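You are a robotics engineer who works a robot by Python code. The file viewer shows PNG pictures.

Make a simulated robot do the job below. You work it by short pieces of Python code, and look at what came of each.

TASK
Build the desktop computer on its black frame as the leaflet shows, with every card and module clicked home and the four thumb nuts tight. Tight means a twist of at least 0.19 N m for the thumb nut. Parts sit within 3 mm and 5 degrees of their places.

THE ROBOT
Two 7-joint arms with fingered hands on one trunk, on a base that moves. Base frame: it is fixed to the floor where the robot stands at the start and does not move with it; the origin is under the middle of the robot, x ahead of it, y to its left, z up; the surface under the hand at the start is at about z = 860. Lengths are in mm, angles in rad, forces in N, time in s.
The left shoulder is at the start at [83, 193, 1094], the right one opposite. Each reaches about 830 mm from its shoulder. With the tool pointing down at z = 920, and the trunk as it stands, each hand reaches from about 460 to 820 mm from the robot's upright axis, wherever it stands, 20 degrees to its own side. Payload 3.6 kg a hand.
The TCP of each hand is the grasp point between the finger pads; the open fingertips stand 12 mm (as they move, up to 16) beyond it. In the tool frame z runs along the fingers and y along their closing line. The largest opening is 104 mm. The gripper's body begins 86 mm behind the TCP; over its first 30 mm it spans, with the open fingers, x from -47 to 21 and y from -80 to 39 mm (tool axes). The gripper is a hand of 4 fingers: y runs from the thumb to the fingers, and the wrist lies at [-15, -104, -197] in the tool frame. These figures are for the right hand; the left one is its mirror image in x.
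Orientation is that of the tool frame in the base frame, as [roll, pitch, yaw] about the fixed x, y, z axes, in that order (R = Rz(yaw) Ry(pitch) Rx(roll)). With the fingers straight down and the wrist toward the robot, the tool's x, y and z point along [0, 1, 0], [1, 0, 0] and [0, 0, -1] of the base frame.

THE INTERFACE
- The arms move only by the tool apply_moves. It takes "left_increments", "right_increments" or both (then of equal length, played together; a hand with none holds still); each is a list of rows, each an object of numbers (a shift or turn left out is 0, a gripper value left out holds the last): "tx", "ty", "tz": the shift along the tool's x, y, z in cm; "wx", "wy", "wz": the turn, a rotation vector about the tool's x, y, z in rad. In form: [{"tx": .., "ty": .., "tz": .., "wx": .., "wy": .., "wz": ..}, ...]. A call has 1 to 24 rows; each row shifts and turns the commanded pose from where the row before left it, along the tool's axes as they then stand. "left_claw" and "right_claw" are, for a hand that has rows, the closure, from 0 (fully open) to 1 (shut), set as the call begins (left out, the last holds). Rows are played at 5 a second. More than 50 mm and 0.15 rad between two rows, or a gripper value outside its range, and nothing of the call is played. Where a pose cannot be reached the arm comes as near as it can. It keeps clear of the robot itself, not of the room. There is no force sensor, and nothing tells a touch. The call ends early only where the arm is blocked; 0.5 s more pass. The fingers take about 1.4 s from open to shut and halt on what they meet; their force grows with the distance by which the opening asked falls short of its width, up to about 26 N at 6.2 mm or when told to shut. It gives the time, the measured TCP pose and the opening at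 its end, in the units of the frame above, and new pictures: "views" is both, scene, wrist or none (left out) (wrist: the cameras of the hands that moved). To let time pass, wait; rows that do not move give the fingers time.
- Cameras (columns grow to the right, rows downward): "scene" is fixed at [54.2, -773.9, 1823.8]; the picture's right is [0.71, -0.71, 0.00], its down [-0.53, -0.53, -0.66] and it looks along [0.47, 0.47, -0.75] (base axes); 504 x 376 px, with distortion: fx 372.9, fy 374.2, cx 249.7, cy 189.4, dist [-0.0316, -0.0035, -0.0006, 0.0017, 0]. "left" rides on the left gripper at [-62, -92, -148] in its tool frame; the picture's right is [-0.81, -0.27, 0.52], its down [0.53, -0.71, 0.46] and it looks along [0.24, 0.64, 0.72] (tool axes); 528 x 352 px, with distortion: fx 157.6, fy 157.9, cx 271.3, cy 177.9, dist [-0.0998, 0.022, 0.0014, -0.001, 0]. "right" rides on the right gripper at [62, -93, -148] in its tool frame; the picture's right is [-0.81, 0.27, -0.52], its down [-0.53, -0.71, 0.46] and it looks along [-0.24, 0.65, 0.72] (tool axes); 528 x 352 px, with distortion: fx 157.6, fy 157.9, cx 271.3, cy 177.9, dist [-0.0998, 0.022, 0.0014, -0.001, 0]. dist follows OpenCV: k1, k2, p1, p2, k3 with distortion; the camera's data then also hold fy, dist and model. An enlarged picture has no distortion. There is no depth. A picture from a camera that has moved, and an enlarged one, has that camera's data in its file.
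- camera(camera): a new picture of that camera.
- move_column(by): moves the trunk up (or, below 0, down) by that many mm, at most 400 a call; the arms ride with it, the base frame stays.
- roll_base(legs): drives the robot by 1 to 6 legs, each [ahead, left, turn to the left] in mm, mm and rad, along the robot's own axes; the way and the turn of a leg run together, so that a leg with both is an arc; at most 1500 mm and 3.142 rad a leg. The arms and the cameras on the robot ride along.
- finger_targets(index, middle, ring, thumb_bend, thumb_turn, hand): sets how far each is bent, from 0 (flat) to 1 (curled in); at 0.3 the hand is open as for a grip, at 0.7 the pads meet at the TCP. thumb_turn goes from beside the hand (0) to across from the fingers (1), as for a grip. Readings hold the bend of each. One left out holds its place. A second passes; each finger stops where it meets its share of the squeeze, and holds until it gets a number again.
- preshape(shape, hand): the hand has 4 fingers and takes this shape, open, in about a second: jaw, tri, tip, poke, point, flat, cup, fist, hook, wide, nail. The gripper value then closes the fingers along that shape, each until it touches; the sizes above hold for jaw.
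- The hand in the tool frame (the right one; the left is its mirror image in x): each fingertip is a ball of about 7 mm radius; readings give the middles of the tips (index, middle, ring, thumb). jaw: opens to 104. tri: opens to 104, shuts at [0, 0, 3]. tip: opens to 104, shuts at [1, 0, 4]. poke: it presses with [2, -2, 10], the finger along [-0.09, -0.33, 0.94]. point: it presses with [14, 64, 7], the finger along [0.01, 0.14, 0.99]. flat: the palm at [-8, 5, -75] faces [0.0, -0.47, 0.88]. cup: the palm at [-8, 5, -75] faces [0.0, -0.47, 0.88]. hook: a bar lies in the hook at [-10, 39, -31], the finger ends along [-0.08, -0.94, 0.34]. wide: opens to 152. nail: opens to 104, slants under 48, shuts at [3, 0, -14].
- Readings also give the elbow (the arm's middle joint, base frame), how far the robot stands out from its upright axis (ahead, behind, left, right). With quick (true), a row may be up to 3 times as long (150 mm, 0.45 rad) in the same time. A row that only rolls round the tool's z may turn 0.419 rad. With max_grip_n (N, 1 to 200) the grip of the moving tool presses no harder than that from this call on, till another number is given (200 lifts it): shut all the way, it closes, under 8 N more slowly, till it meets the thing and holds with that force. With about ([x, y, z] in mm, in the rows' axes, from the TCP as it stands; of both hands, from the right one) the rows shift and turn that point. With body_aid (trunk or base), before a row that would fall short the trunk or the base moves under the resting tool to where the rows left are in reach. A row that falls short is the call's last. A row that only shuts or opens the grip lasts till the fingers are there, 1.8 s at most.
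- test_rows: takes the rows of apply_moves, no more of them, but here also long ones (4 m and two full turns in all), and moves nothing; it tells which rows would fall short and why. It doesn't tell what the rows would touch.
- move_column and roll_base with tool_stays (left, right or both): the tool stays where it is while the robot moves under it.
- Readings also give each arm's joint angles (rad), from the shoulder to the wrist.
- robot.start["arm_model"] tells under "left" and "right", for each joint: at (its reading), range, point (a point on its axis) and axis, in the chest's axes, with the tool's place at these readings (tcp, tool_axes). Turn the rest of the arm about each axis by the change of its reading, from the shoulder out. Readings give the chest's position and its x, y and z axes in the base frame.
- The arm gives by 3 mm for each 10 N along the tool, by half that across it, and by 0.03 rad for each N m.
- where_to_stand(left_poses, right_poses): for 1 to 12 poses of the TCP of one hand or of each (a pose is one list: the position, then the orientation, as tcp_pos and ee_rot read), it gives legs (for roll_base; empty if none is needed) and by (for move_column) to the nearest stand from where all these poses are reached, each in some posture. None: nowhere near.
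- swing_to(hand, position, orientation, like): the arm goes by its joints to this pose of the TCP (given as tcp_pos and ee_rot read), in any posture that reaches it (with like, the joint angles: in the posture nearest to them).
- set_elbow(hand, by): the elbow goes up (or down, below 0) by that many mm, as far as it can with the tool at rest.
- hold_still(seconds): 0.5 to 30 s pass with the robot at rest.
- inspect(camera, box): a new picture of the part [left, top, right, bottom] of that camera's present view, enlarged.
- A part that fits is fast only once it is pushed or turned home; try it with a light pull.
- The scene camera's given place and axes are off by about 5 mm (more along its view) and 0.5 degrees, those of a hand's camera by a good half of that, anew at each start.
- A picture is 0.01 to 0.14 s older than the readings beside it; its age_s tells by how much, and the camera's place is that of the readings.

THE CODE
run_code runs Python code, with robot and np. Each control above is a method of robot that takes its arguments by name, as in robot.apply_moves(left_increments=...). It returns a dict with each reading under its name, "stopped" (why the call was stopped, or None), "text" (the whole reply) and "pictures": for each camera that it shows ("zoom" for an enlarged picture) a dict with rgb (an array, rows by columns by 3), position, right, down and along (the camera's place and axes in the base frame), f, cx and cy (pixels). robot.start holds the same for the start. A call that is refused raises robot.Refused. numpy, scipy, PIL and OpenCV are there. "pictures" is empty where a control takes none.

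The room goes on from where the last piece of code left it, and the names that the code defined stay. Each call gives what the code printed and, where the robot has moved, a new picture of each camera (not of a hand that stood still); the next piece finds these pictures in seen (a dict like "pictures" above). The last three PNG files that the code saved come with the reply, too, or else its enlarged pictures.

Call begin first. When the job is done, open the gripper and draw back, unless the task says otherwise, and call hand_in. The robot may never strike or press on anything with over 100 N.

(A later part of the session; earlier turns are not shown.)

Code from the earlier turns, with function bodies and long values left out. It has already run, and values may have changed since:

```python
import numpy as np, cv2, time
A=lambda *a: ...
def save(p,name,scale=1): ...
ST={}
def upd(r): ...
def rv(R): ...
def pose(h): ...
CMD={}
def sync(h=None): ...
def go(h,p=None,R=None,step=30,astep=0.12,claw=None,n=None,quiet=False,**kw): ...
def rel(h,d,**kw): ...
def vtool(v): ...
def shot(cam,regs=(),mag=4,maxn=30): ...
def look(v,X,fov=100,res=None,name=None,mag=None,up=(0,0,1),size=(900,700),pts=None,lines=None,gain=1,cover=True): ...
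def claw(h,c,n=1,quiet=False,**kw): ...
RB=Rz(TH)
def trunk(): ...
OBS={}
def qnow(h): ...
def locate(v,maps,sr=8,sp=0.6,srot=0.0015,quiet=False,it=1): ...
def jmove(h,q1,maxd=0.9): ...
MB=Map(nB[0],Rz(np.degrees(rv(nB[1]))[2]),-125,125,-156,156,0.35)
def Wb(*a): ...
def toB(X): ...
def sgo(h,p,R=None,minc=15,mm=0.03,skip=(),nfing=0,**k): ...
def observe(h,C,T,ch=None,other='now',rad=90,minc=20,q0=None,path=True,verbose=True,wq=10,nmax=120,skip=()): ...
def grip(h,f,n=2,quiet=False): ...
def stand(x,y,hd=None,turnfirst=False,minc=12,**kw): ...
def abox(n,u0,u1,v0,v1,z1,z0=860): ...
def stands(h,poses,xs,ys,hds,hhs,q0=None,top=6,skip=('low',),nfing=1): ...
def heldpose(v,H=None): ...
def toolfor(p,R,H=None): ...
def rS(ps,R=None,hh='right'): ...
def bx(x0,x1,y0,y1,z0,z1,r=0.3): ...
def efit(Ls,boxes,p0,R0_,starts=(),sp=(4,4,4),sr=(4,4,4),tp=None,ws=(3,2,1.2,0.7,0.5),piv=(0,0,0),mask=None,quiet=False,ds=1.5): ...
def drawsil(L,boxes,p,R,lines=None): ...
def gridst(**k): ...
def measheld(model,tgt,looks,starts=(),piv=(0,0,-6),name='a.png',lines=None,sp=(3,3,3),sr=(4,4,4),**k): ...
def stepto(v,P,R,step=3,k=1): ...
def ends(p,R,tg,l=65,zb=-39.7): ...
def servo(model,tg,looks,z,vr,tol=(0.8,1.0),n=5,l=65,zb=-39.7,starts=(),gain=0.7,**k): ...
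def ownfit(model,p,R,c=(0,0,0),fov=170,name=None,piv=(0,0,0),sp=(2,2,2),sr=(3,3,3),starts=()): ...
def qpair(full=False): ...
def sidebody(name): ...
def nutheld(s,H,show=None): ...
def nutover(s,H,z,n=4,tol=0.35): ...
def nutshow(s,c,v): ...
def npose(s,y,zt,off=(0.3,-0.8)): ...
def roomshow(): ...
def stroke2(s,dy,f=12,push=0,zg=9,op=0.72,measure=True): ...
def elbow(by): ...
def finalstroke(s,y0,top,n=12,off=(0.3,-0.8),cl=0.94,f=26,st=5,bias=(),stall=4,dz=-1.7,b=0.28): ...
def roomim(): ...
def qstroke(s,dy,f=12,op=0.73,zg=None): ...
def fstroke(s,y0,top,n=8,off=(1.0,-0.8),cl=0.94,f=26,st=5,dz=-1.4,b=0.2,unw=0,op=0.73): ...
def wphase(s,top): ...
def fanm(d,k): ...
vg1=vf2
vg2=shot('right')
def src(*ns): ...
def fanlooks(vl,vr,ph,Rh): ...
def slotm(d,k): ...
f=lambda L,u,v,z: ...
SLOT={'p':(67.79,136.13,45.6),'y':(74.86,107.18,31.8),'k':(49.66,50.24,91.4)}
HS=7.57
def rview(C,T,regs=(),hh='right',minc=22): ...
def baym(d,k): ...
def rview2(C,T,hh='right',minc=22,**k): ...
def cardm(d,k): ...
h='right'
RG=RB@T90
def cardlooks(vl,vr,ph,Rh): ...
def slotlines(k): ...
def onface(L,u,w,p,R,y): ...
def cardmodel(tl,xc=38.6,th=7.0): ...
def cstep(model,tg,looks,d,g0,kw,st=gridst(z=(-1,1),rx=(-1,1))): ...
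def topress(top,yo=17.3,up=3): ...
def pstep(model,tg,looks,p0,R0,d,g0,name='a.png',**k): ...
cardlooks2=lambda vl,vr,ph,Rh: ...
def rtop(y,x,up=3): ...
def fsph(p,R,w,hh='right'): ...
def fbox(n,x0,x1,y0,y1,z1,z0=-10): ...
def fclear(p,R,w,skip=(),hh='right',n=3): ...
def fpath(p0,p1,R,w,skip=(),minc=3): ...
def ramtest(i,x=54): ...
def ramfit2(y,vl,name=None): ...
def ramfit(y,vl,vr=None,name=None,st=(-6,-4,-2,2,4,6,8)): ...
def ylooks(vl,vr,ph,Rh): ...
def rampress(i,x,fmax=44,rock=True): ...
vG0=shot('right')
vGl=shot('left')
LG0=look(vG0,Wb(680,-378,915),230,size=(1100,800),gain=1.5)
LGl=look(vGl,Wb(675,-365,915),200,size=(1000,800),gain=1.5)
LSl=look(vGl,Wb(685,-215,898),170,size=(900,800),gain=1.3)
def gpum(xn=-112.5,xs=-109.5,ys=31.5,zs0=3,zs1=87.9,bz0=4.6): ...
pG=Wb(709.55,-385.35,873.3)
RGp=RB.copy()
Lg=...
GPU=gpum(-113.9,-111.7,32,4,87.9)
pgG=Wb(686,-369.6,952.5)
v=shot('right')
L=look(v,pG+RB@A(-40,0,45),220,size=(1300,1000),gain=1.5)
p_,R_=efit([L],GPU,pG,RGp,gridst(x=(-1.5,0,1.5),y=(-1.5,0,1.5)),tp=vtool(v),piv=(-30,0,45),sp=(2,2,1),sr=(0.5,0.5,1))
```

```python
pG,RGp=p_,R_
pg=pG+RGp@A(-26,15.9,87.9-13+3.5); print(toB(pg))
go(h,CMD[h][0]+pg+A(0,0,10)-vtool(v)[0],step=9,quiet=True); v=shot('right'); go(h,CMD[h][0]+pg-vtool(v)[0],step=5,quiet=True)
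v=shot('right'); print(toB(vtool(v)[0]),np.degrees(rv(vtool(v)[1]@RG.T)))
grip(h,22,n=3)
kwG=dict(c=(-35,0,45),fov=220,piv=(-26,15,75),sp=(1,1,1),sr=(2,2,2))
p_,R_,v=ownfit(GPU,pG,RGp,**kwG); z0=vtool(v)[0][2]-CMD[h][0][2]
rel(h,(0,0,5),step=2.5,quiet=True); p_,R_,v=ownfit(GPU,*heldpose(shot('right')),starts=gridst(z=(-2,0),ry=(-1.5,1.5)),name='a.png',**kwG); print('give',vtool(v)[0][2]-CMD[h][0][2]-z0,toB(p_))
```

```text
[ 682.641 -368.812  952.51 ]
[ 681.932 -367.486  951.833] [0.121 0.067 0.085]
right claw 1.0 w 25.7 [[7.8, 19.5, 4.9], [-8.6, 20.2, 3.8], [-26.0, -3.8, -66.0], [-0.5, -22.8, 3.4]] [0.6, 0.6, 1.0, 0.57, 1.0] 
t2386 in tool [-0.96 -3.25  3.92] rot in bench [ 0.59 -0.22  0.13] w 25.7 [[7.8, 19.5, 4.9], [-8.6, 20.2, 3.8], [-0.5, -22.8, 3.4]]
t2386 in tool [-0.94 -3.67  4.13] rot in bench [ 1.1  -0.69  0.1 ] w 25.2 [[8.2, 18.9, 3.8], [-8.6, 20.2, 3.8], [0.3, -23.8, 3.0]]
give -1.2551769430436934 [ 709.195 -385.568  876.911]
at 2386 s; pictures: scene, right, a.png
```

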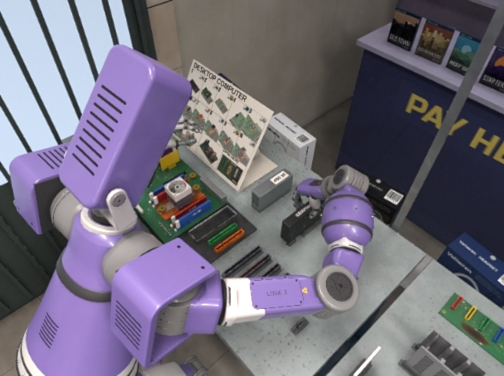

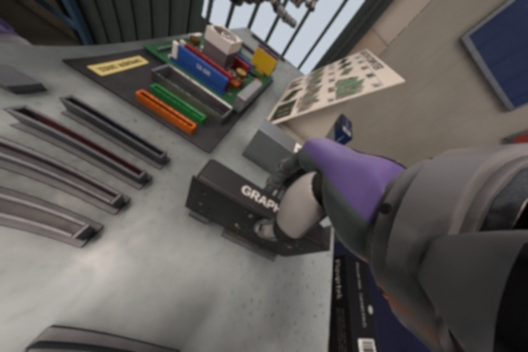

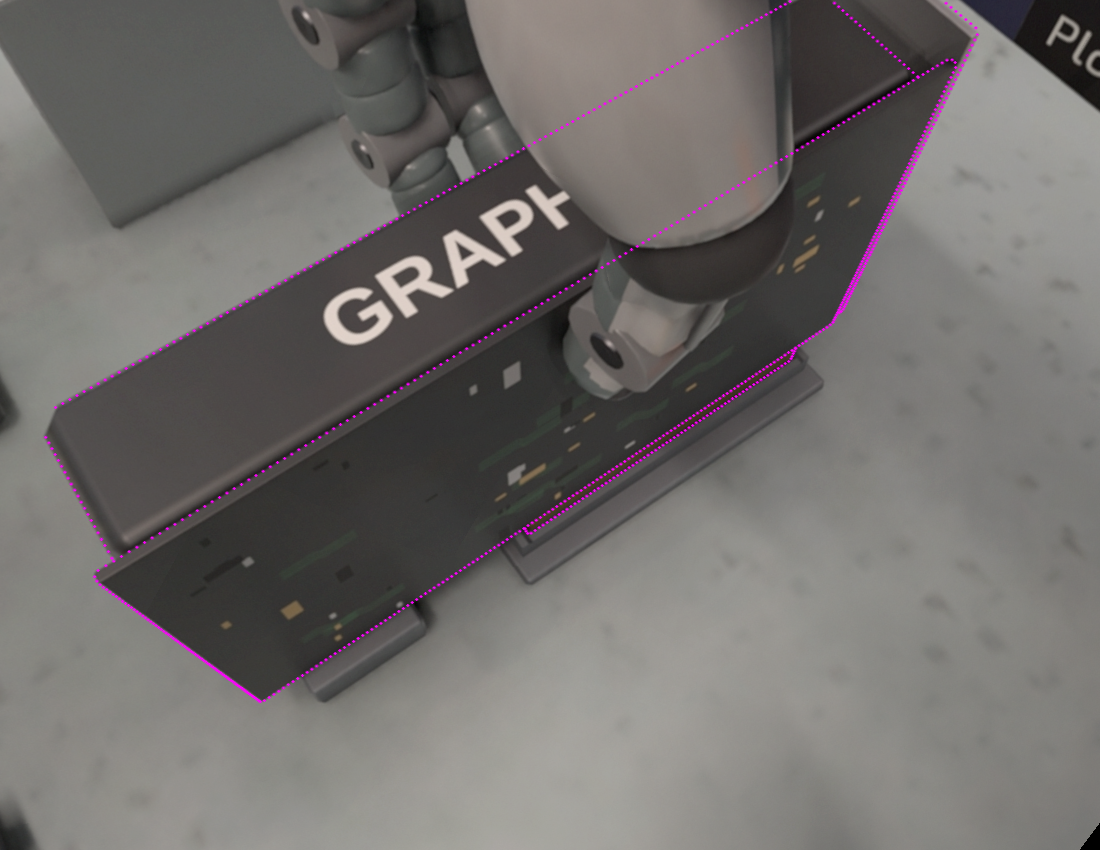

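```python
rel(h,(0,0,14),step=3.5,quiet=True)
for i in range(3):
    p_,R_,v=ownfit(GPU,*heldpose(shot('right')),starts=gridst(rx=(-1.5,1.5),ry=(-1.5,1.5)),name='a.png',**kwG)
    if i<2: upd(robot.hold_still(seconds=1.2))
```

```text
t2388 in tool [-1.02 -3.69  4.19] rot in bench [ 0.63 -1.04  0.01] w 25.1 [[8.2, 18.9, 3.8], [-8.6, 20.2, 3.8], [0.3, -23.8, 3.0]]
t2389 in tool [-1.   -3.62  4.27] rot in bench [ 0.6  -0.81  0.11] w 25.1 [[8.2, 18.9, 3.8], [-8.6, 20.2, 3.8], [0.3, -23.8, 3.0]]
t2390 in tool [-0.98 -3.65  4.23] rot in bench [ 0.62 -0.78  0.06] w 25.1 [[8.2, 18.9, 3.8], [-8.6, 20.2, 3.8], [0.3, -23.8, 3.0]]
at 2390 s; pictures: scene, right, a.png
```

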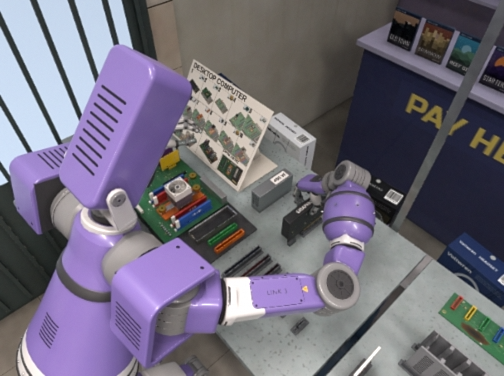

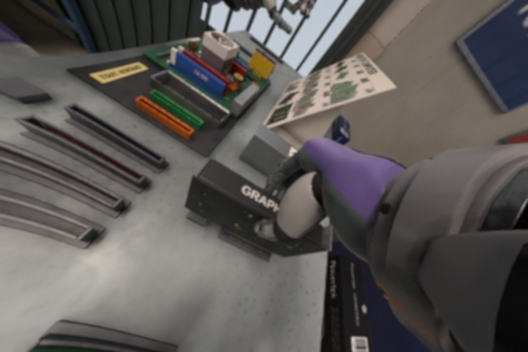

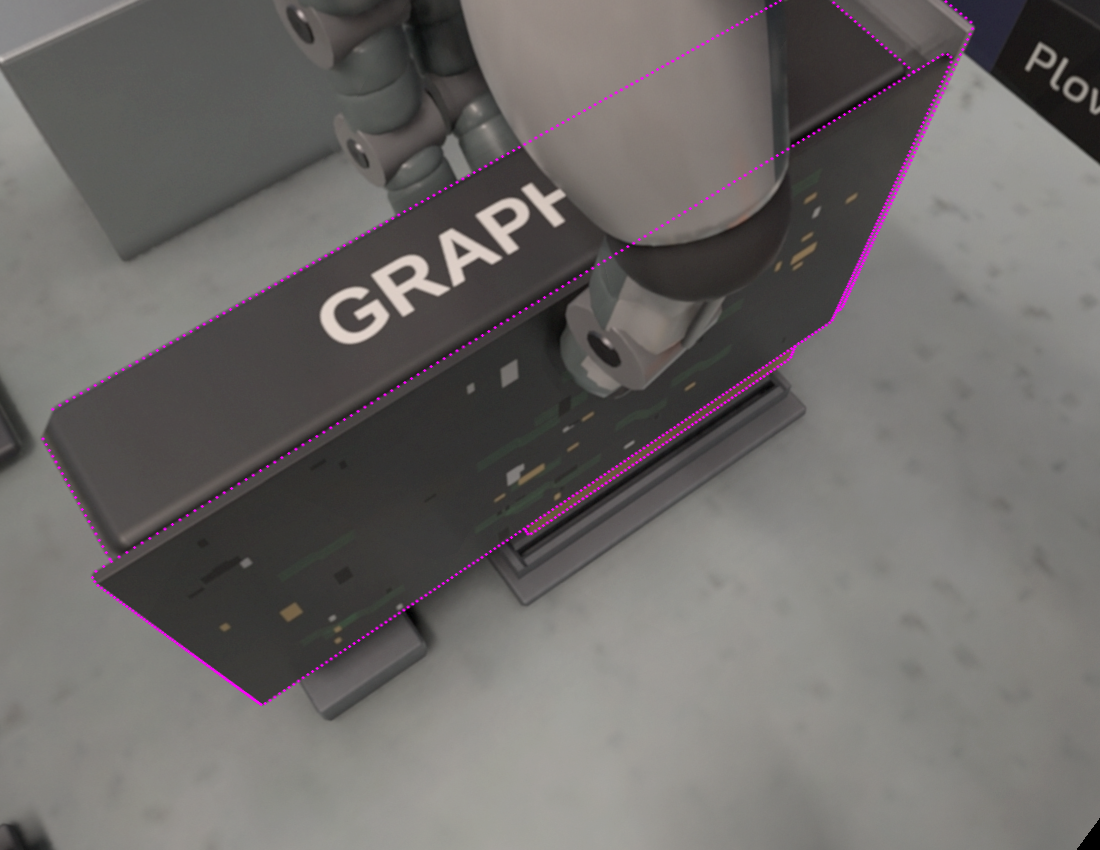

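```python
OBS.pop('gpu',None); abox('gholder',590,765,-395,-350,880)
w0=ST['right_width']
sgo(h,CMD[h][0]+A(0,0,55),step=11,quiet=True,nfing=1); print(ST['right_width'])
sgo(h,CMD[h][0]+A(0,25,57),step=12,quiet=True,nfing=1); print(ST['right_width'],pose(h)[0],qnow(h).round(2))
tgG=(MB.W(A(SLOT['k'][0],SLOT['k'][1],HS)),MB.R); pT,RT=toolfor(*tgG); print(pT,fclear(pT,RT,26,n=4),fclear(pT,RT,45,n=4))
_=stands('right',[(pT,RT),(pT+A(0,0,115),RT)],(-140,-100),(-40,0,40),(0,6),(trunk(),),q0=qnow('right'),skip=('low',),top=6)
p_,R_,v=ownfit(GPU,*heldpose(shot('right')),starts=gridst(rx=(-1.5,1.5),ry=(-1.5,1.5)),name='a.png',**kwG)
```

```text
25.1
25.1 [ 657.3 -383.8 1081.8] [ 1.89  0.67 -1.09  1.33  1.84 -1.49 -0.78]
[471.818  49.289 966.539] [(18.5, 'ycard'), (41.9, 'pcard'), (44.7, 'ram0'), (60.1, 'ram1')] [(13.7, 'ycard'), (33.6, 'pcard'), (39.8, 'ram0'), (52.1, 'fan')]
74 (-140, 0, 6, 107.0) m0.51 clr 74 ycard [ 1.79  0.32 -1.25  0.99  1.74 -1.23 -0.83]
74 (-100, 40, 6, 107.0) m0.66 clr 74 ycard [ 1.74  0.54 -1.25  1.33  1.72 -1.2  -0.71]
74 (-100, 40, 0, 107.0) m0.66 clr 74 ycard [ 1.77  0.36 -1.28  1.2   1.74 -1.22 -0.77]
74 (-100, -40, 0, 107.0) m0.54 clr 74 ycard [ 1.81  0.15 -1.32  1.04  1.71 -1.17 -0.72]
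74 (-100, 0, 0, 107.0) m0.65 clr 74 ycard [ 1.79  0.26 -1.3   1.13  1.72 -1.19 -0.74]
74 (-100, -40, 6, 107.0) m0.71 clr 74 ycard [ 1.78  0.33 -1.29  1.2   1.67 -1.16 -0.63]
t2393 in tool [-0.68 -3.51  4.56] rot in bench [ 0.5  -1.09 -0.06] w 25.1 [[8.2, 18.9, 3.8], [-8.6, 20.2, 3.8], [0.3, -23.8, 3.0]]
at 2393 s; pictures: scene, right, a.png
```

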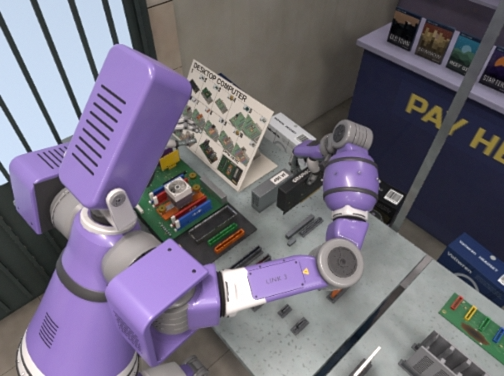

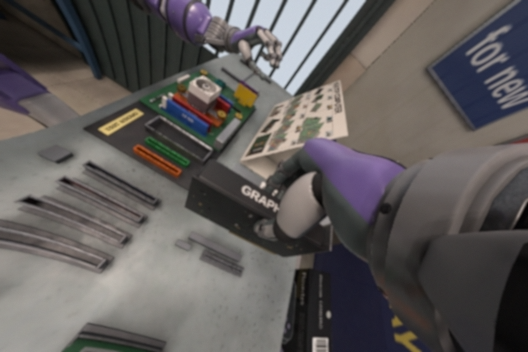

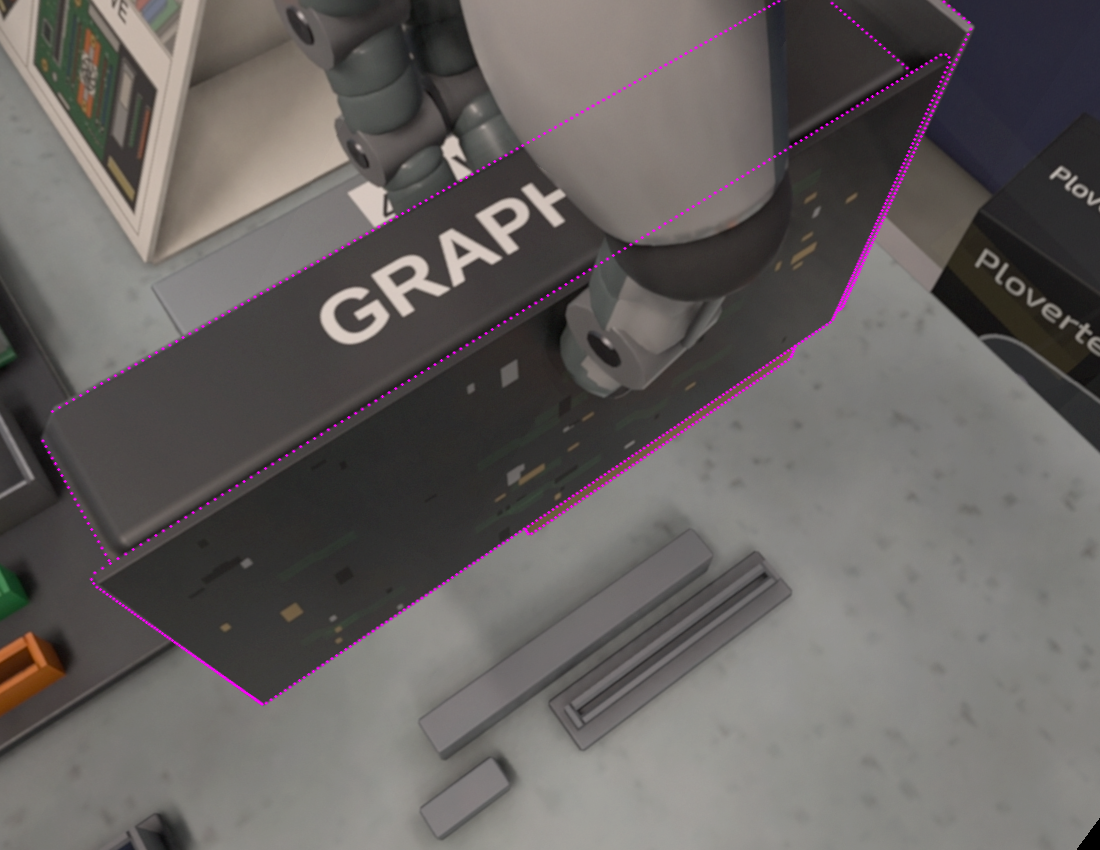

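```python
stand(-120,10,5); print(ST['right_width'])
p_,R_,v=ownfit(GPU,*heldpose(shot('right')),starts=gridst(rx=(-1.5,1.5),ry=(-1.5,1.5)),**kwG)
pT,RT=toolfor(*tgG)
sgo(h,pT+A(0,0,115),RT,step=14,quiet=True,nfing=1); print(ST['right_width'],qnow(h).round(2))
vr=shot('right',[MB.pts()],2.5,maxn=6); locate(vr,[MB]); ph,Rh=heldpose(vr); print(tgG[1].T@(ph-tgG[0]))
L=look(vr,ph+A(-30,0,0),260,size=(1100,850),gain=1.4); save(drawsil(L,GPU,ph,Rh,slotlines('k')),'a.png')
oS=[rS([pT+A(0,0,115),pT+A(0,0,50),pT],RT),A([np.r_[tgG[0]+MB.R@A(x,15,z),35] for x in (-90,-40,10,40) for z in (25,70,120,170)])]
for C in [(-230,30,60),(-215,20,70),(-200,0,60)]:
    print(C); o=observe('left',MB.W(A(*C)),MB.W(A(0,55,35)),other=oS,minc=26)
```

```text
base [-113.      13.4      5.271] t 2396.5 out [620.0, 260.0, 498.0, 440.0] 
24.7
t2396 in tool [-0.69 -3.07  5.01] rot in bench [ 0.3  -1.22  1.59] w 24.7 [[8.2, 19.4, 3.6], [-8.6, 20.2, 3.8], [-0.1, -22.9, 3.6]]
24.6 [ 1.95  0.36 -1.15  1.1   1.76 -1.41 -0.69]
loc right n [226] inl 218 e0.51 d [ 0.52 -0.11 -0.53] [ 0.01  0.01 -0.14] sd [0.27 0.29 0.07]
[  0.371  -0.781 113.316]
(-230, 30, 60)
Traceback (most recent call last):
  File "code392", line 9, in <module>
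    print(C); o=observe('left',MB.W(A(*C)),MB.W(A(0,55,35)),other=oS,minc=26)
                ~~~~~~~^^^^^^^^^^^^^^^^^^^^^^^^^^^^^^^^^^^^^^^^^^^^^^^^^^^^^^
TypeError: list indices must be integers or slices, not tuple
at 2399 s; pictures: scene, right, left, a.png
```

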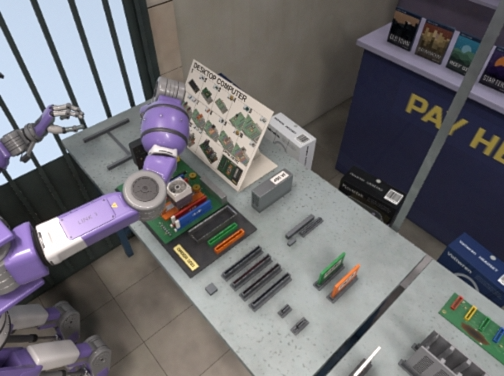

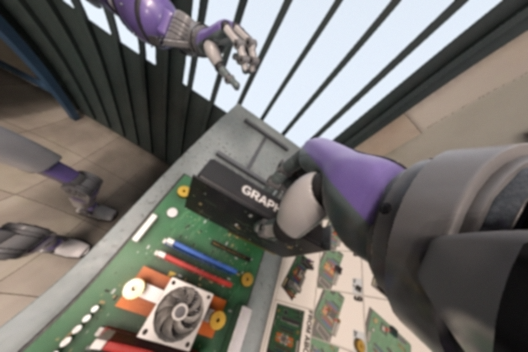

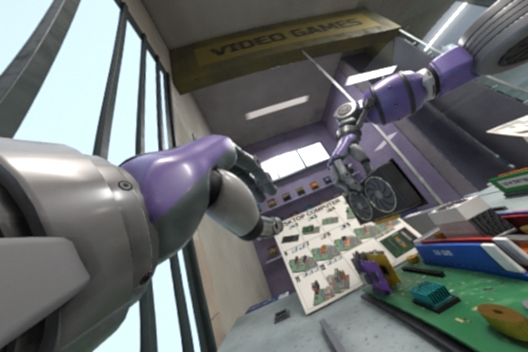

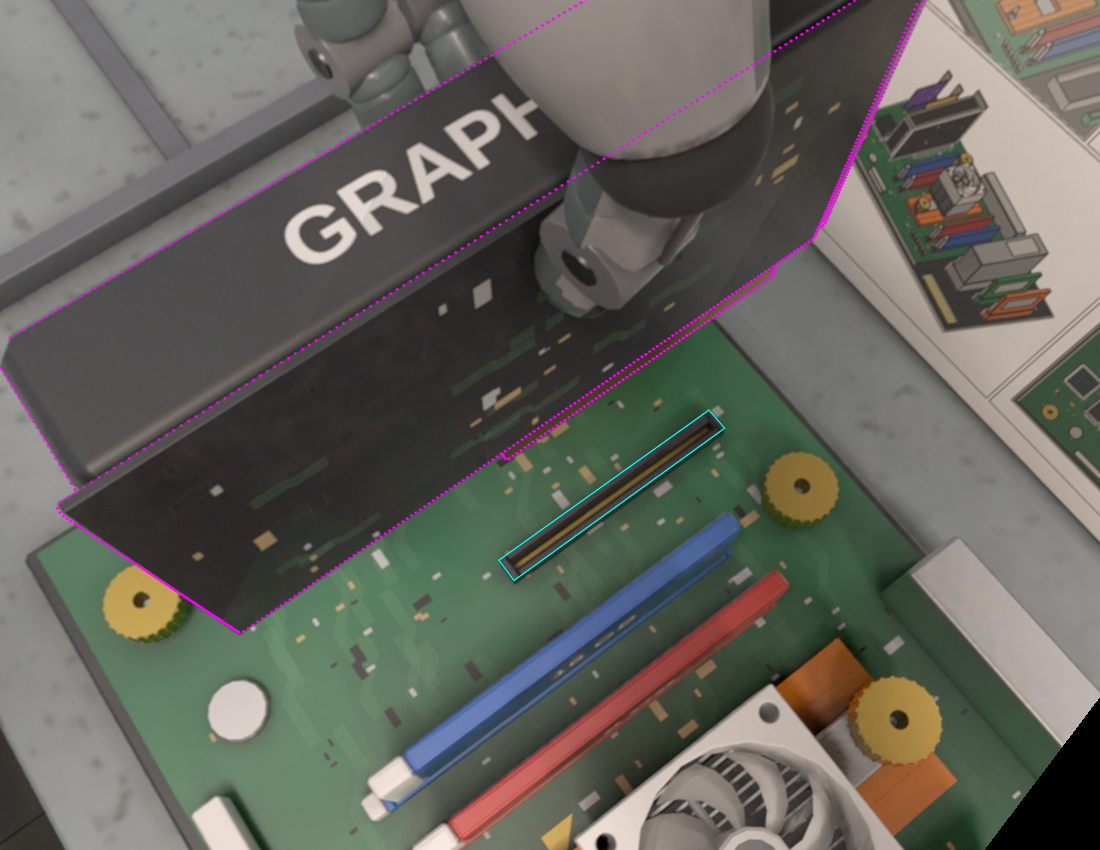

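```python
stepto(vr,tgG[0]+A(0,0,30),tgG[1],step=12); print(ST['right_width'])
oS=list(rS([pT+A(0,0,40),pT],RT))+[A([np.r_[tgG[0]+MB.R@A(x,15,z),33] for x in (-90,-40,10,40) for z in (25,65,105)])]
for C in [(-230,30,60),(-215,20,70),(-200,10,65)]:
    print(C); o=observe('left',MB.W(A(*C)),MB.W(A(0,55,35)),other=oS,minc=26)
```

```text
24.6
(-230, 30, 60)
866 cands
sc11 q [ 0.42  0.25 -0.74  2.1  -1.68 -0.76  1.18] tcp [ 365.  102. 1021.] z [ 0.94  0.29 -0.17] cam [217.  26. 940.] clr 31 other path 15 low m0.41
sc62 q [ 0.53  0.32 -0.61  2.18 -1.03 -0.53  0.61] tcp [ 406.  107. 1038.] z [ 0.95  0.19 -0.24] cam [239.  71. 966.] clr 26 other path 26 other m0.34
sc82 q [ 0.47  0.53 -0.84  2.36 -1.05 -0.46  0.44] tcp [ 314.   40. 1026.] z [ 0.99 -0.01 -0.16] cam [151.  69. 944.] clr 54 body path 30 other m0.15
(-215, 20, 70)
754 cands
sc44 q [ 0.51  0.28 -0.7   2.16 -1.48 -0.74  1.04] tcp [ 386.  120. 1054.] z [ 0.94  0.29 -0.17] cam [238.  45. 973.] clr 43 other path 43 other m0.36
sc56 q [ 0.47  0.27 -0.77  2.18 -1.41 -0.7   0.35] tcp [ 366.   98. 1042.] z [ 0.88  0.47 -0.02] cam [218.  56. 939.] clr 32 other path 20 other m0.33
sc65 q [ 0.53  0.32 -0.61  2.18 -1.03 -0.53  0.61] tcp [ 406.  107. 1038.] z [ 0.95  0.19 -0.24] cam [239.  71. 966.] clr 26 other path 26 other m0.34
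(-200, 10, 65)
649 cands
sc51 q [ 0.53  0.26 -0.7   2.12 -1.49 -0.74  1.05] tcp [ 393.  115. 1052.] z [ 0.94  0.29 -0.17] cam [245.  39. 971.] clr 35 other path 35 other m0.39
sc76 q [ 0.53  0.32 -0.61  2.18 -1.03 -0.53  0.61] tcp [ 406.  107. 1038.] z [ 0.95  0.19 -0.24] cam [239.  71. 966.] clr 26 other path 26 other m0.34
sc1041 q [ 0.47  0.26 -0.69  2.06 -1.3  -0.9   1.13] tcp [395. 139. 966.] z [ 0.85  0.28 -0.45] cam [240.  39. 942.] clr 29 low path 1 low m0.45
at 2401 s; pictures: scene, right
```

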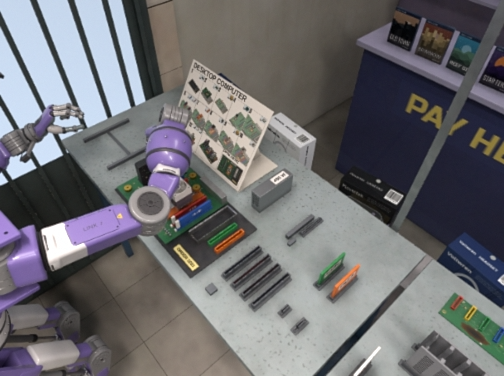

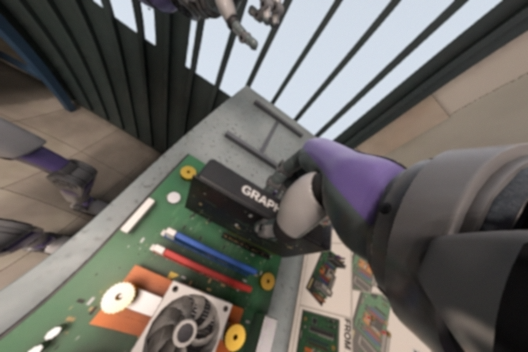

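```python
o=observe('left',MB.W(A(-230,30,60)),MB.W(A(0,55,35)),other=oS,minc=26,verbose=False); assert o[0][6][0]>12
print(jmove('left',o[0][1])); sync()
def gpulooks(vl,vr,ph,Rh): return [look(vl,ph+Rh@A(-80,8,35),105,size=(750,950),gain=1.5),look(vr,ph+Rh@A(-35,0,35),215,size=(1200,950),gain=1.5)]
kwGm=dict(piv=(-26,15,75),sp=(2,2,2),sr=(2,2,2),lines=slotlines('k'))
vl,vr=qpair(full=True)
p_,R_,vr,Ls=measheld(GPU,tgG,gpulooks,gridst(rx=(-1,1),ry=(-1,1)),**kwGm); print(ends(p_,R_,tgG,42,-7).round(2))
```

```text
l t2403 p [383.7 206.4 954. ] err [-0.9 -0.3 -0.4] [ 0.  -0.  -0.1] w 28.3 q [ 0.27  0.51 -0.26  2.13 -0.83 -0.22  1.05] 
l t2404 p [ 365.1  103.1 1021.2] err [-0.4  0.9  0.1] [ 0.   0.2 -0.1] w 28.3 q [ 0.41  0.25 -0.73  2.11 -1.68 -0.74  1.17] 
True
efit [np.float64(0.6), np.float64(0.62)] [ 0.13  0.63 -1.1  -0.57 -0.81  0.55] others [np.float64(0.61), np.float64(0.61), np.float64(0.52), np.float64(0.52), np.float64(0.52)]
  off [ 0.01 -0.53 29.78] rot [-0.73 -0.56  0.59] give [ 1.46 -0.36  0.98] w 24.6 t2404
[[ 0.13 -1.04 29.34]
 [ 0.01 -0.21 30.22]]
at 2404 s; pictures: scene, left, a.png
```

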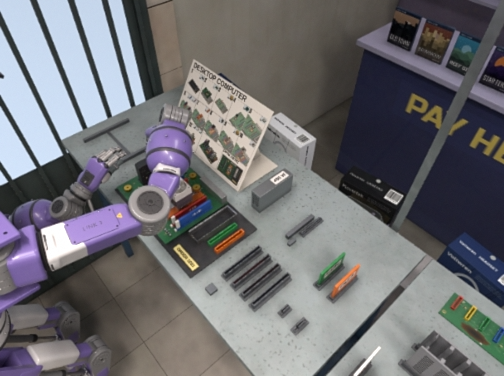

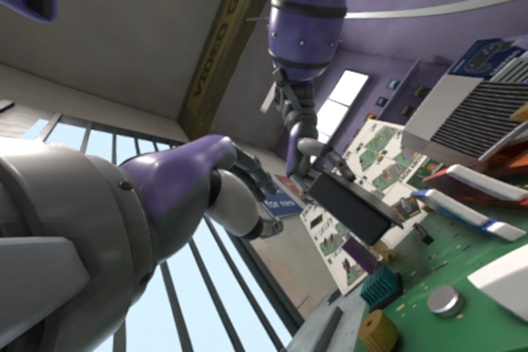

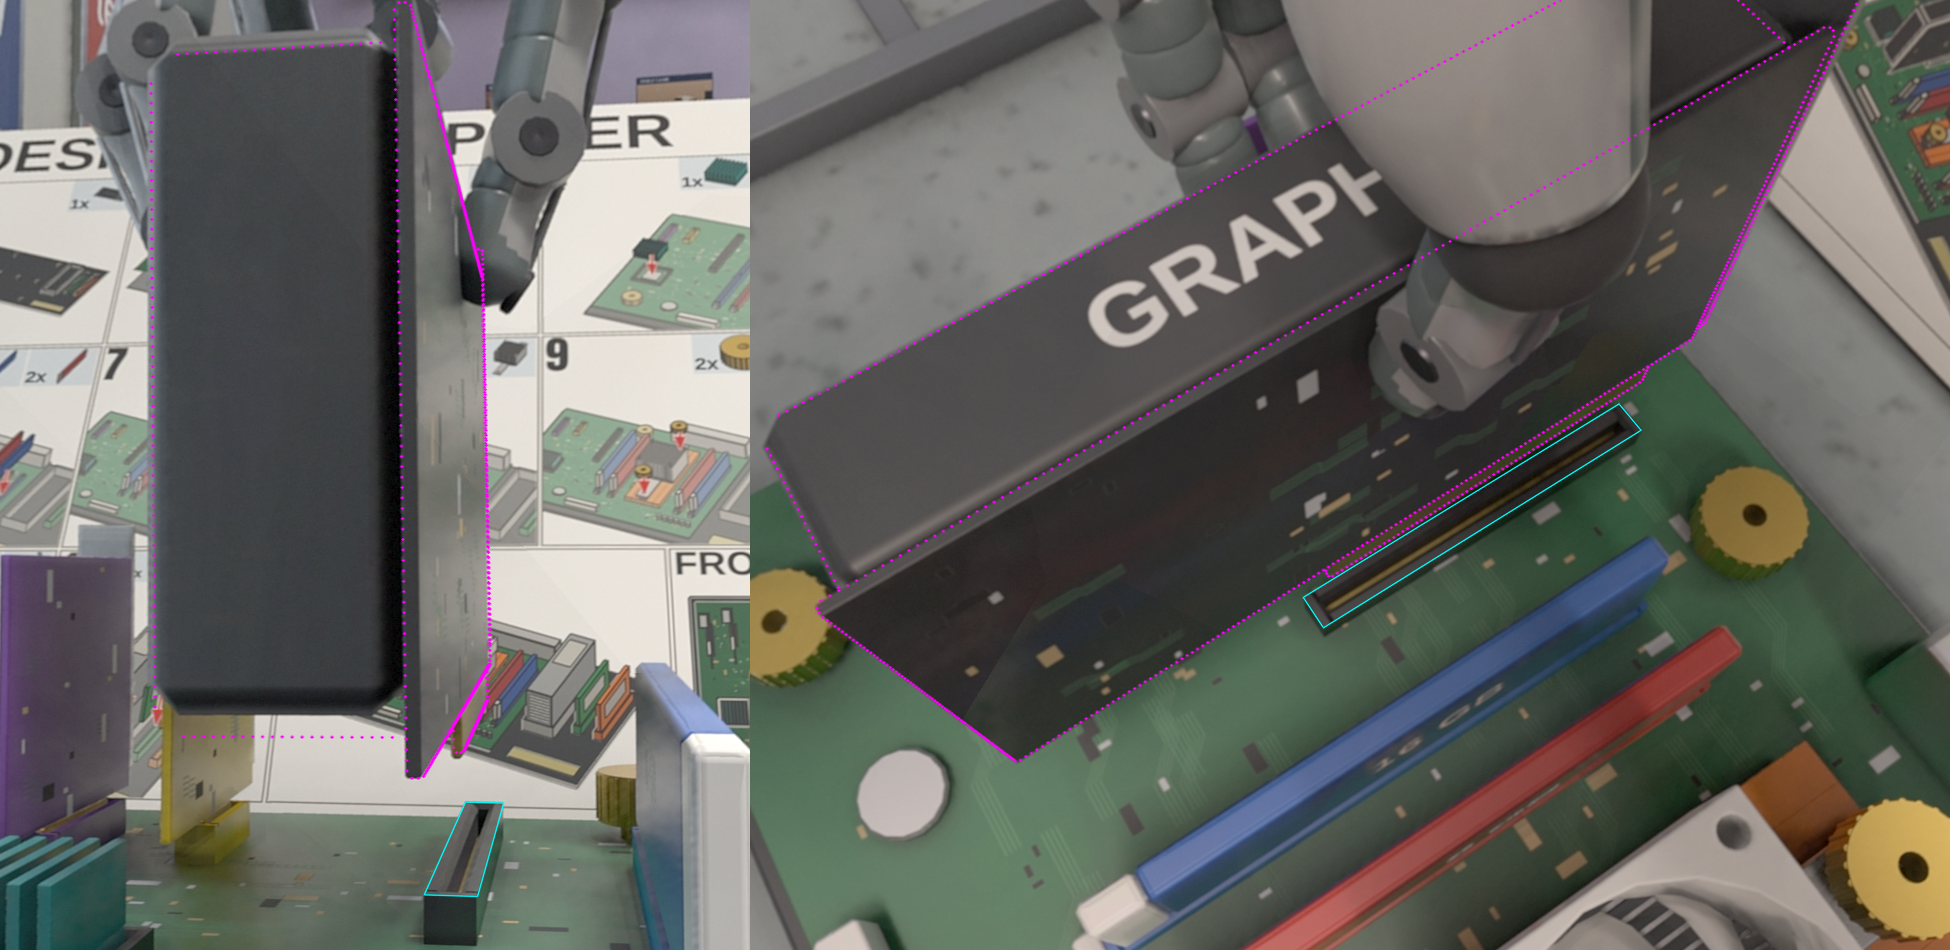

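```python
GPU=gpum(-113.9,-111.7,32.2,7,89.0)
stG=gridst(rx=(-.7,.7),rz=(-.5,.5))
p_,R_,vr,Ls=measheld(GPU,tgG,gpulooks,stG,quiet=True,**kwGm)
stepto(vr,tgG[0]+A(0,0,13),tgG[1],step=6)
p_,R_,vr,Ls=measheld(GPU,tgG,gpulooks,stG,quiet=True,**kwGm); print(ends(p_,R_,tgG,42,-7).round(2))
def tabzoom(vl,vr,p,R):
    Z=[look(vl,p+R@A(-42,0,-6),30,size=(600,600),gain=1.8),look(vr,p+R@A(-42,0,-5),30,size=(650,600),gain=2),look(vr,p+R@A(42,0,-5),30,size=(650,600),gain=2)]
    save(np.hstack([drawsil(L,GPU,p,R,slotlines('k')) for L in Z]),'b.png')
tabzoom(Ls[0].v,vr,p_,R_)
```

```text
off [-0.11 -0.37 29.24] rot [-0.8  -0.49  0.62] give [ 1.5  -0.37  0.99] w 24.6 t2404
  off [ 1.23  0.01 12.9 ] rot [-0.1  -0.43  0.75] give [ 1.61 -0.73  0.63] w 24.5 t2405
[[ 1.35 -0.54 12.54]
 [ 1.19  0.5  13.26]]
at 2405 s; pictures: scene, right, a.png, b.png
```

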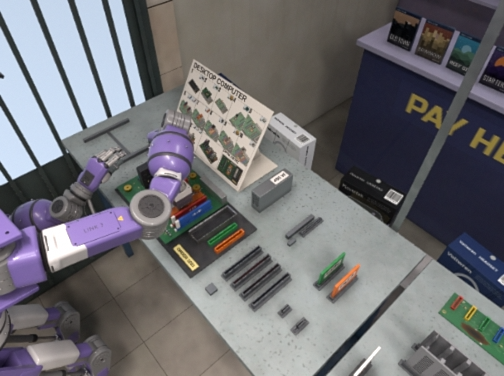

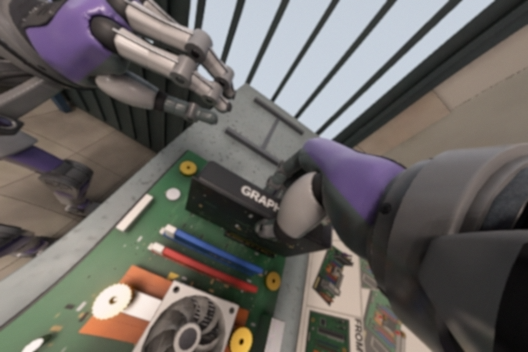

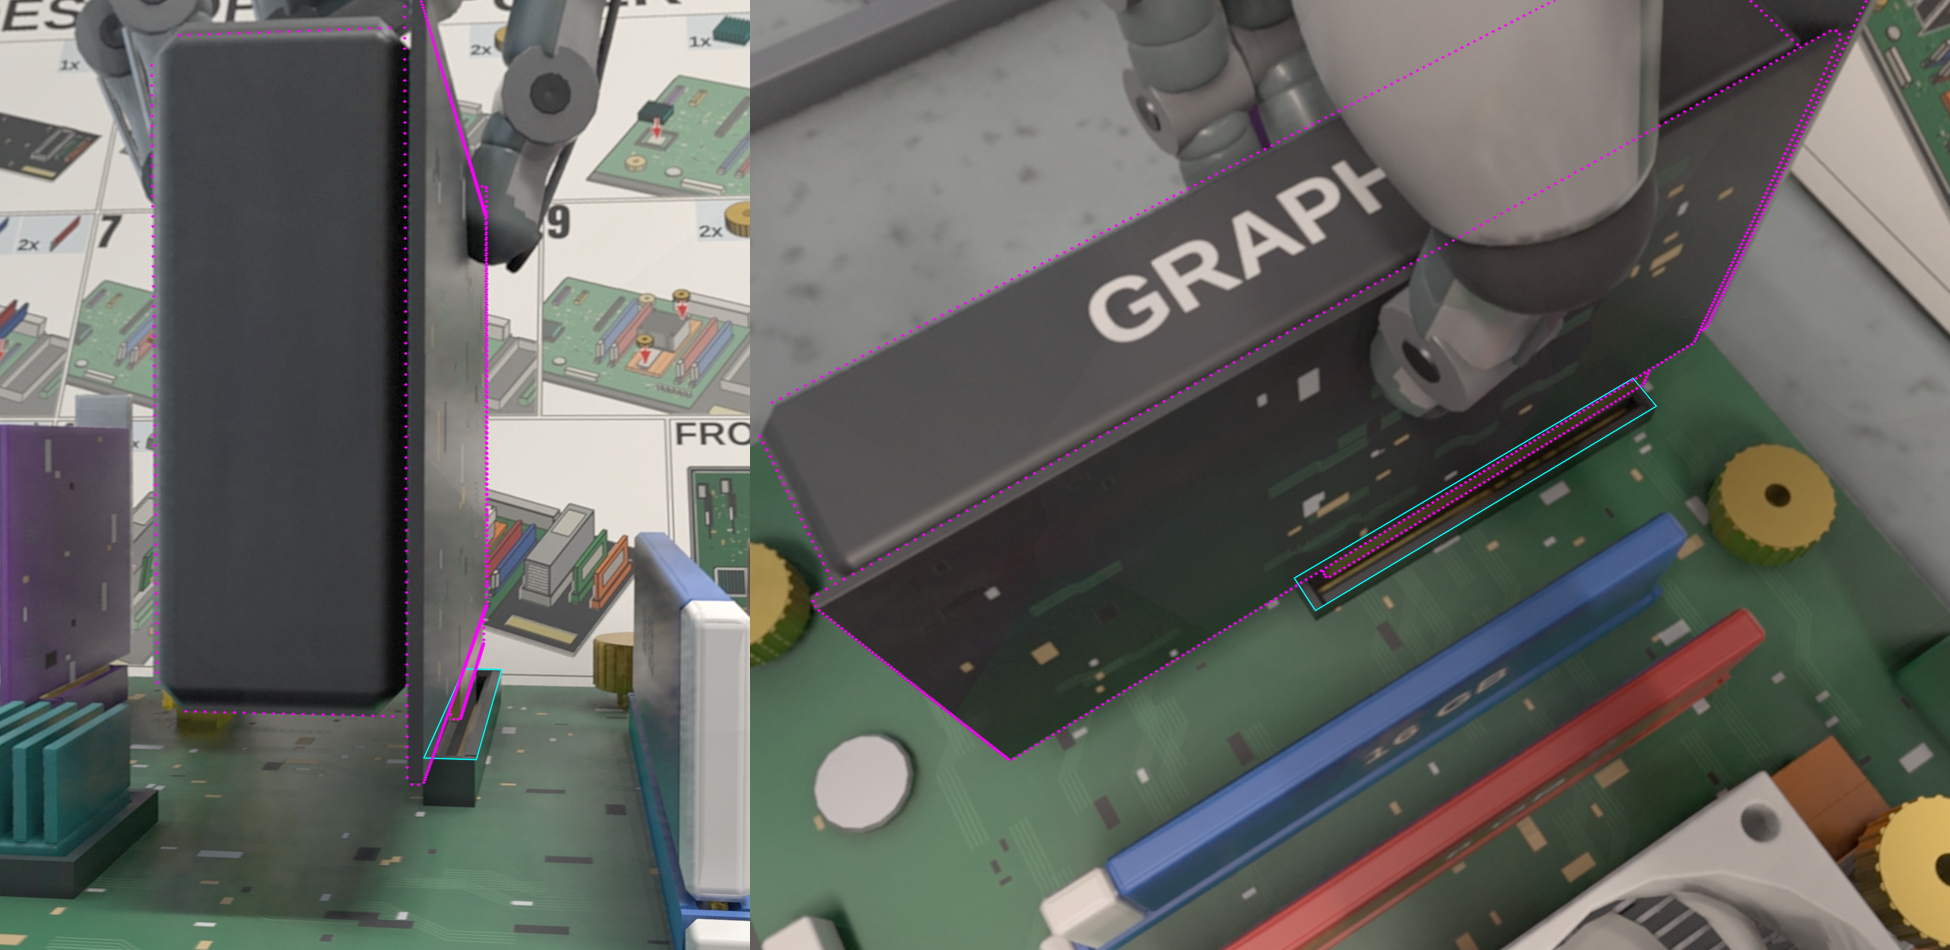

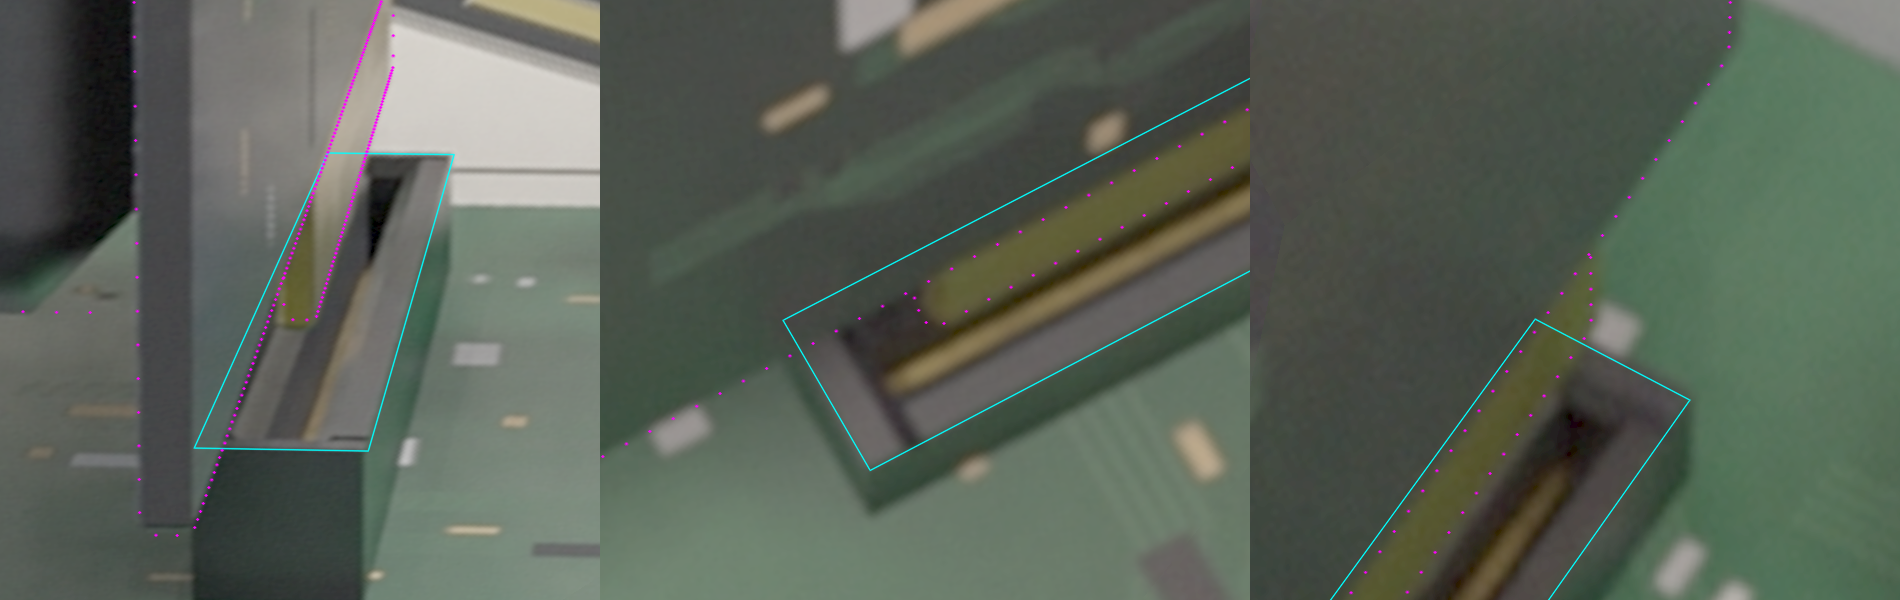

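```python
GPU=gpum(-113.9,-111.7,31.7,7.7,89.8)
tgG2=(tgG[0]+MB.R@A(-0.3,0,0),tgG[1])
p_,R_,vr,Ls=measheld(GPU,tgG2,gpulooks,stG,quiet=True,**kwGm)
ok,vr=servo(GPU,tgG2,gpulooks,9.2,vr,tol=(0.6,0.7),n=5,l=42,zb=-7,starts=stG,**kwGm); print(ok)
g0=vtool(vr)[0]-CMD[h][0]
if ok:
    for d in [(0,0,-3),(0,0,-2),(0,0,-1.5)]:
        p_,R_,vr,Ls,F=cstep(GPU,tgG2,gpulooks,d,g0,kwGm,st=gridst(z=(-1,1),ry=(-.7,.7))); print(ends(p_,R_,tgG2,42,-7).round(2).tolist())
        if F>7: break
    tabzoom(Ls[0].v,vr,p_,R_)
```

```text
off [ 1.24 -0.02 13.13] rot [ 0.04 -0.21  0.79] give [ 1.61 -0.75  0.65] w 24.5 t2405
  off [0.62 0.53 9.43] rot [ 0.15 -0.01  0.27] give [ 1.79 -0.55  1.26] w 24.5 t2406
   ends [[0.7, 0.38, 9.37], [0.52, 0.69, 9.49]]
  off [-0.58 -0.92  8.7 ] rot [-0.19  0.28 -0.11] give [ 1.37 -1.28  0.85] w 24.1 t2406
   ends [[-0.53, -0.84, 8.85], [-0.72, -1.08, 8.57]]
  off [-0.19  1.33  8.91] rot [0.25 0.06 0.09] give [ 1.85 -0.38  0.92] w 24.0 t2407
   ends [[-0.1, 1.33, 8.9], [-0.31, 1.37, 8.94]]
  off [-0.29  1.16  8.97] rot [0.27 0.14 0.09] give [1.7  0.06 0.64] w 24.0 t2407
   ends [[-0.21, 1.16, 9.0], [-0.44, 1.19, 8.95]]
  off [ 0.31 -0.88  9.07] rot [-0.46  0.19  0.09] give [ 2.12 -0.61  0.5 ] w 24.0 t2408
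   ends [[0.4, -0.97, 9.14], [0.16, -0.94, 9.02]]
False
at 2408 s; pictures: scene, right, a.png
```

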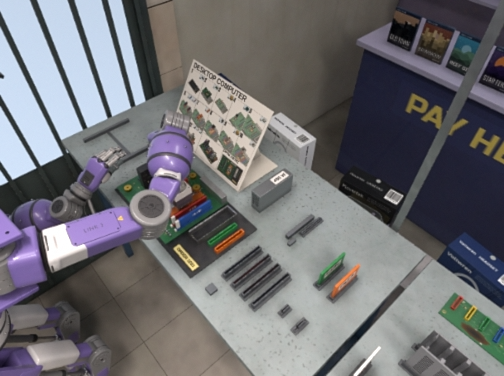

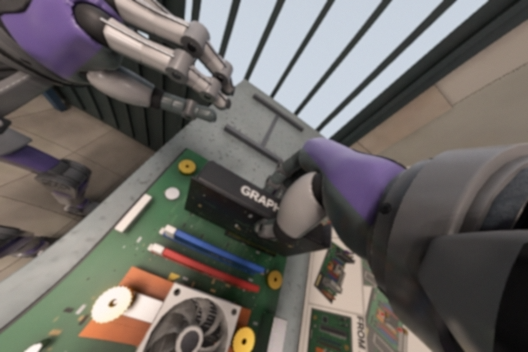

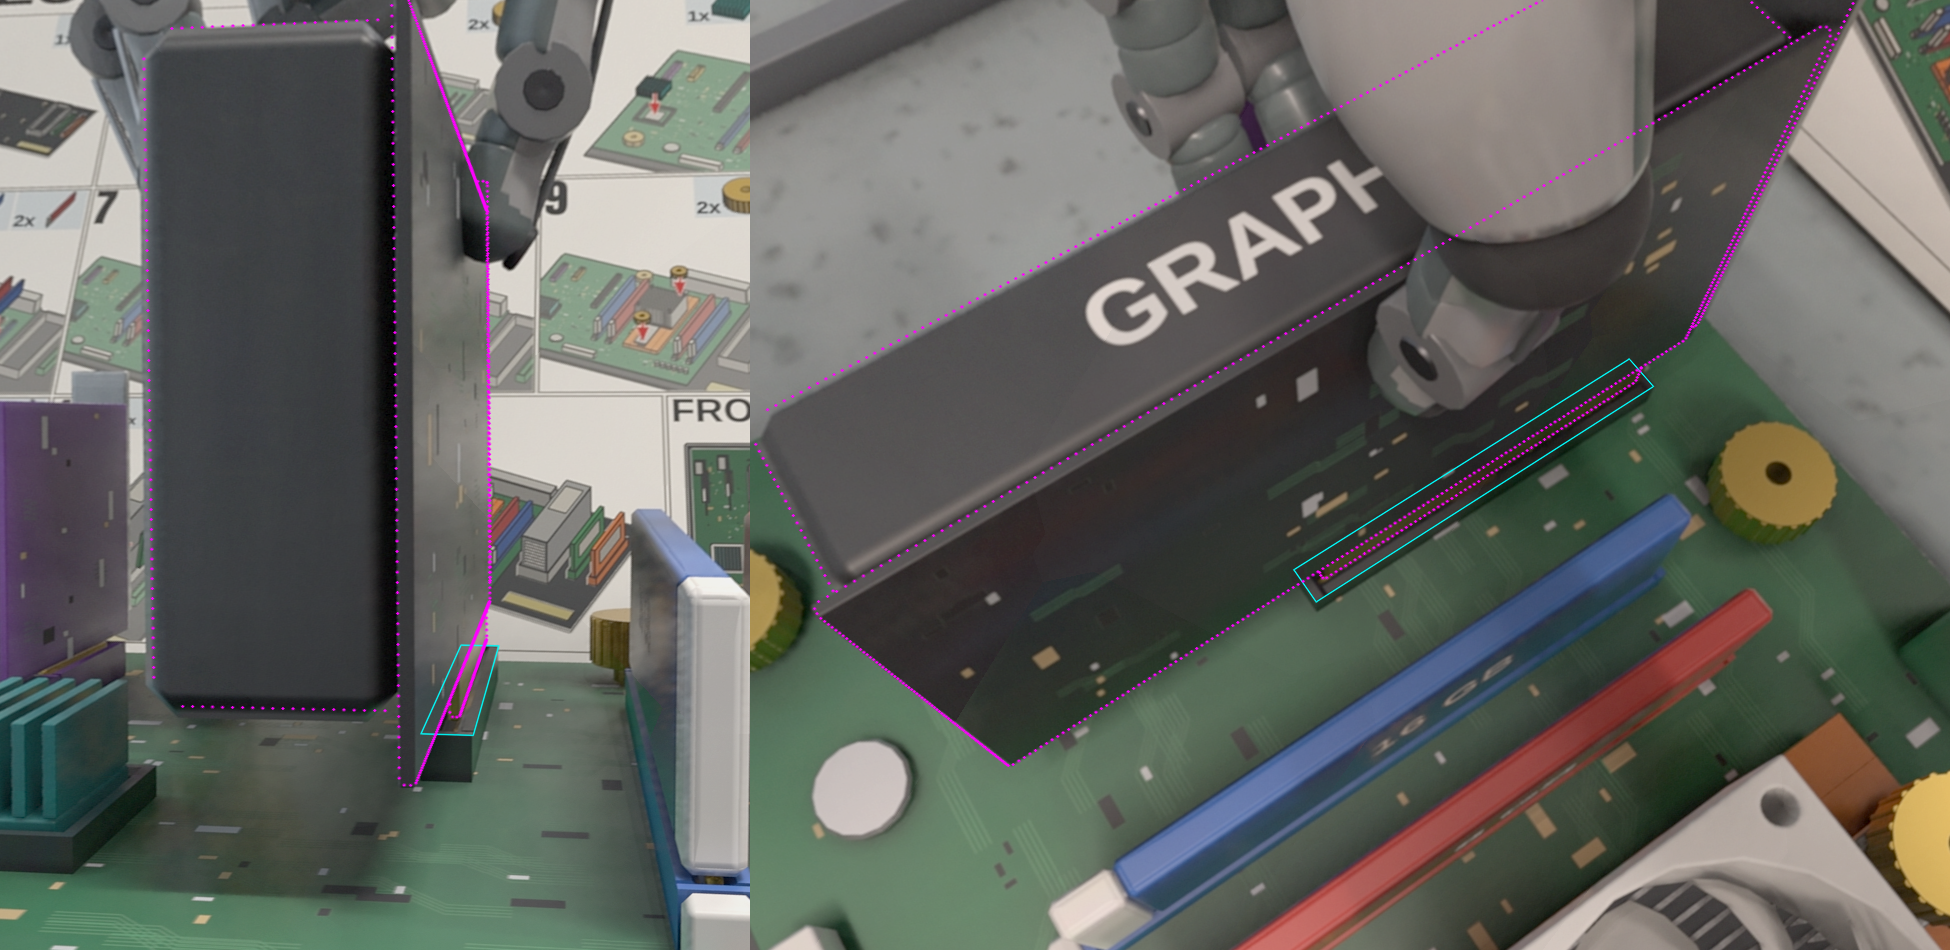

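```python
for d in [(-0.2,0.5,-2.5),(0,0,-2),(0,0,-2)]:
    p_,R_,vr,Ls,F=cstep(GPU,tgG2,gpulooks,d,g0,kwGm,st=gridst(z=(-1,1),ry=(-.7,.7))); print(ends(p_,R_,tgG2,42,-7).round(2).tolist())
    if F>7: break
tabzoom(Ls[0].v,vr,p_,R_)
```

```text
off [ 1.45 -1.25  7.6 ] rot [ 0.39 -1.21 -1.4 ] give [ 1.82 -0.41  1.05] w 22.1 t2409
    F [-1.   0.7  1.8] grip z 80.8 [[8.5, 17.6, 4.5], [-8.7, 18.4, 4.4], [0.8, -21.5, 3.4]]
[[1.73, -0.15, 6.65], [1.43, -2.31, 8.57]]
  off [ 1.34 -1.05  7.15] rot [-0.86 -1.37 -1.1 ] give [1.97 0.34 2.88] w 21.2 t2409
    F [-0.5  3.2  7.9] grip z 81.0 [[8.2, 17.9, 5.2], [-8.7, 18.4, 4.4], [0.8, -21.5, 3.4]]
[[1.65, -0.33, 6.07], [1.34, -2.03, 8.26]]
at 2409 s; pictures: scene, a.png, b.png
```

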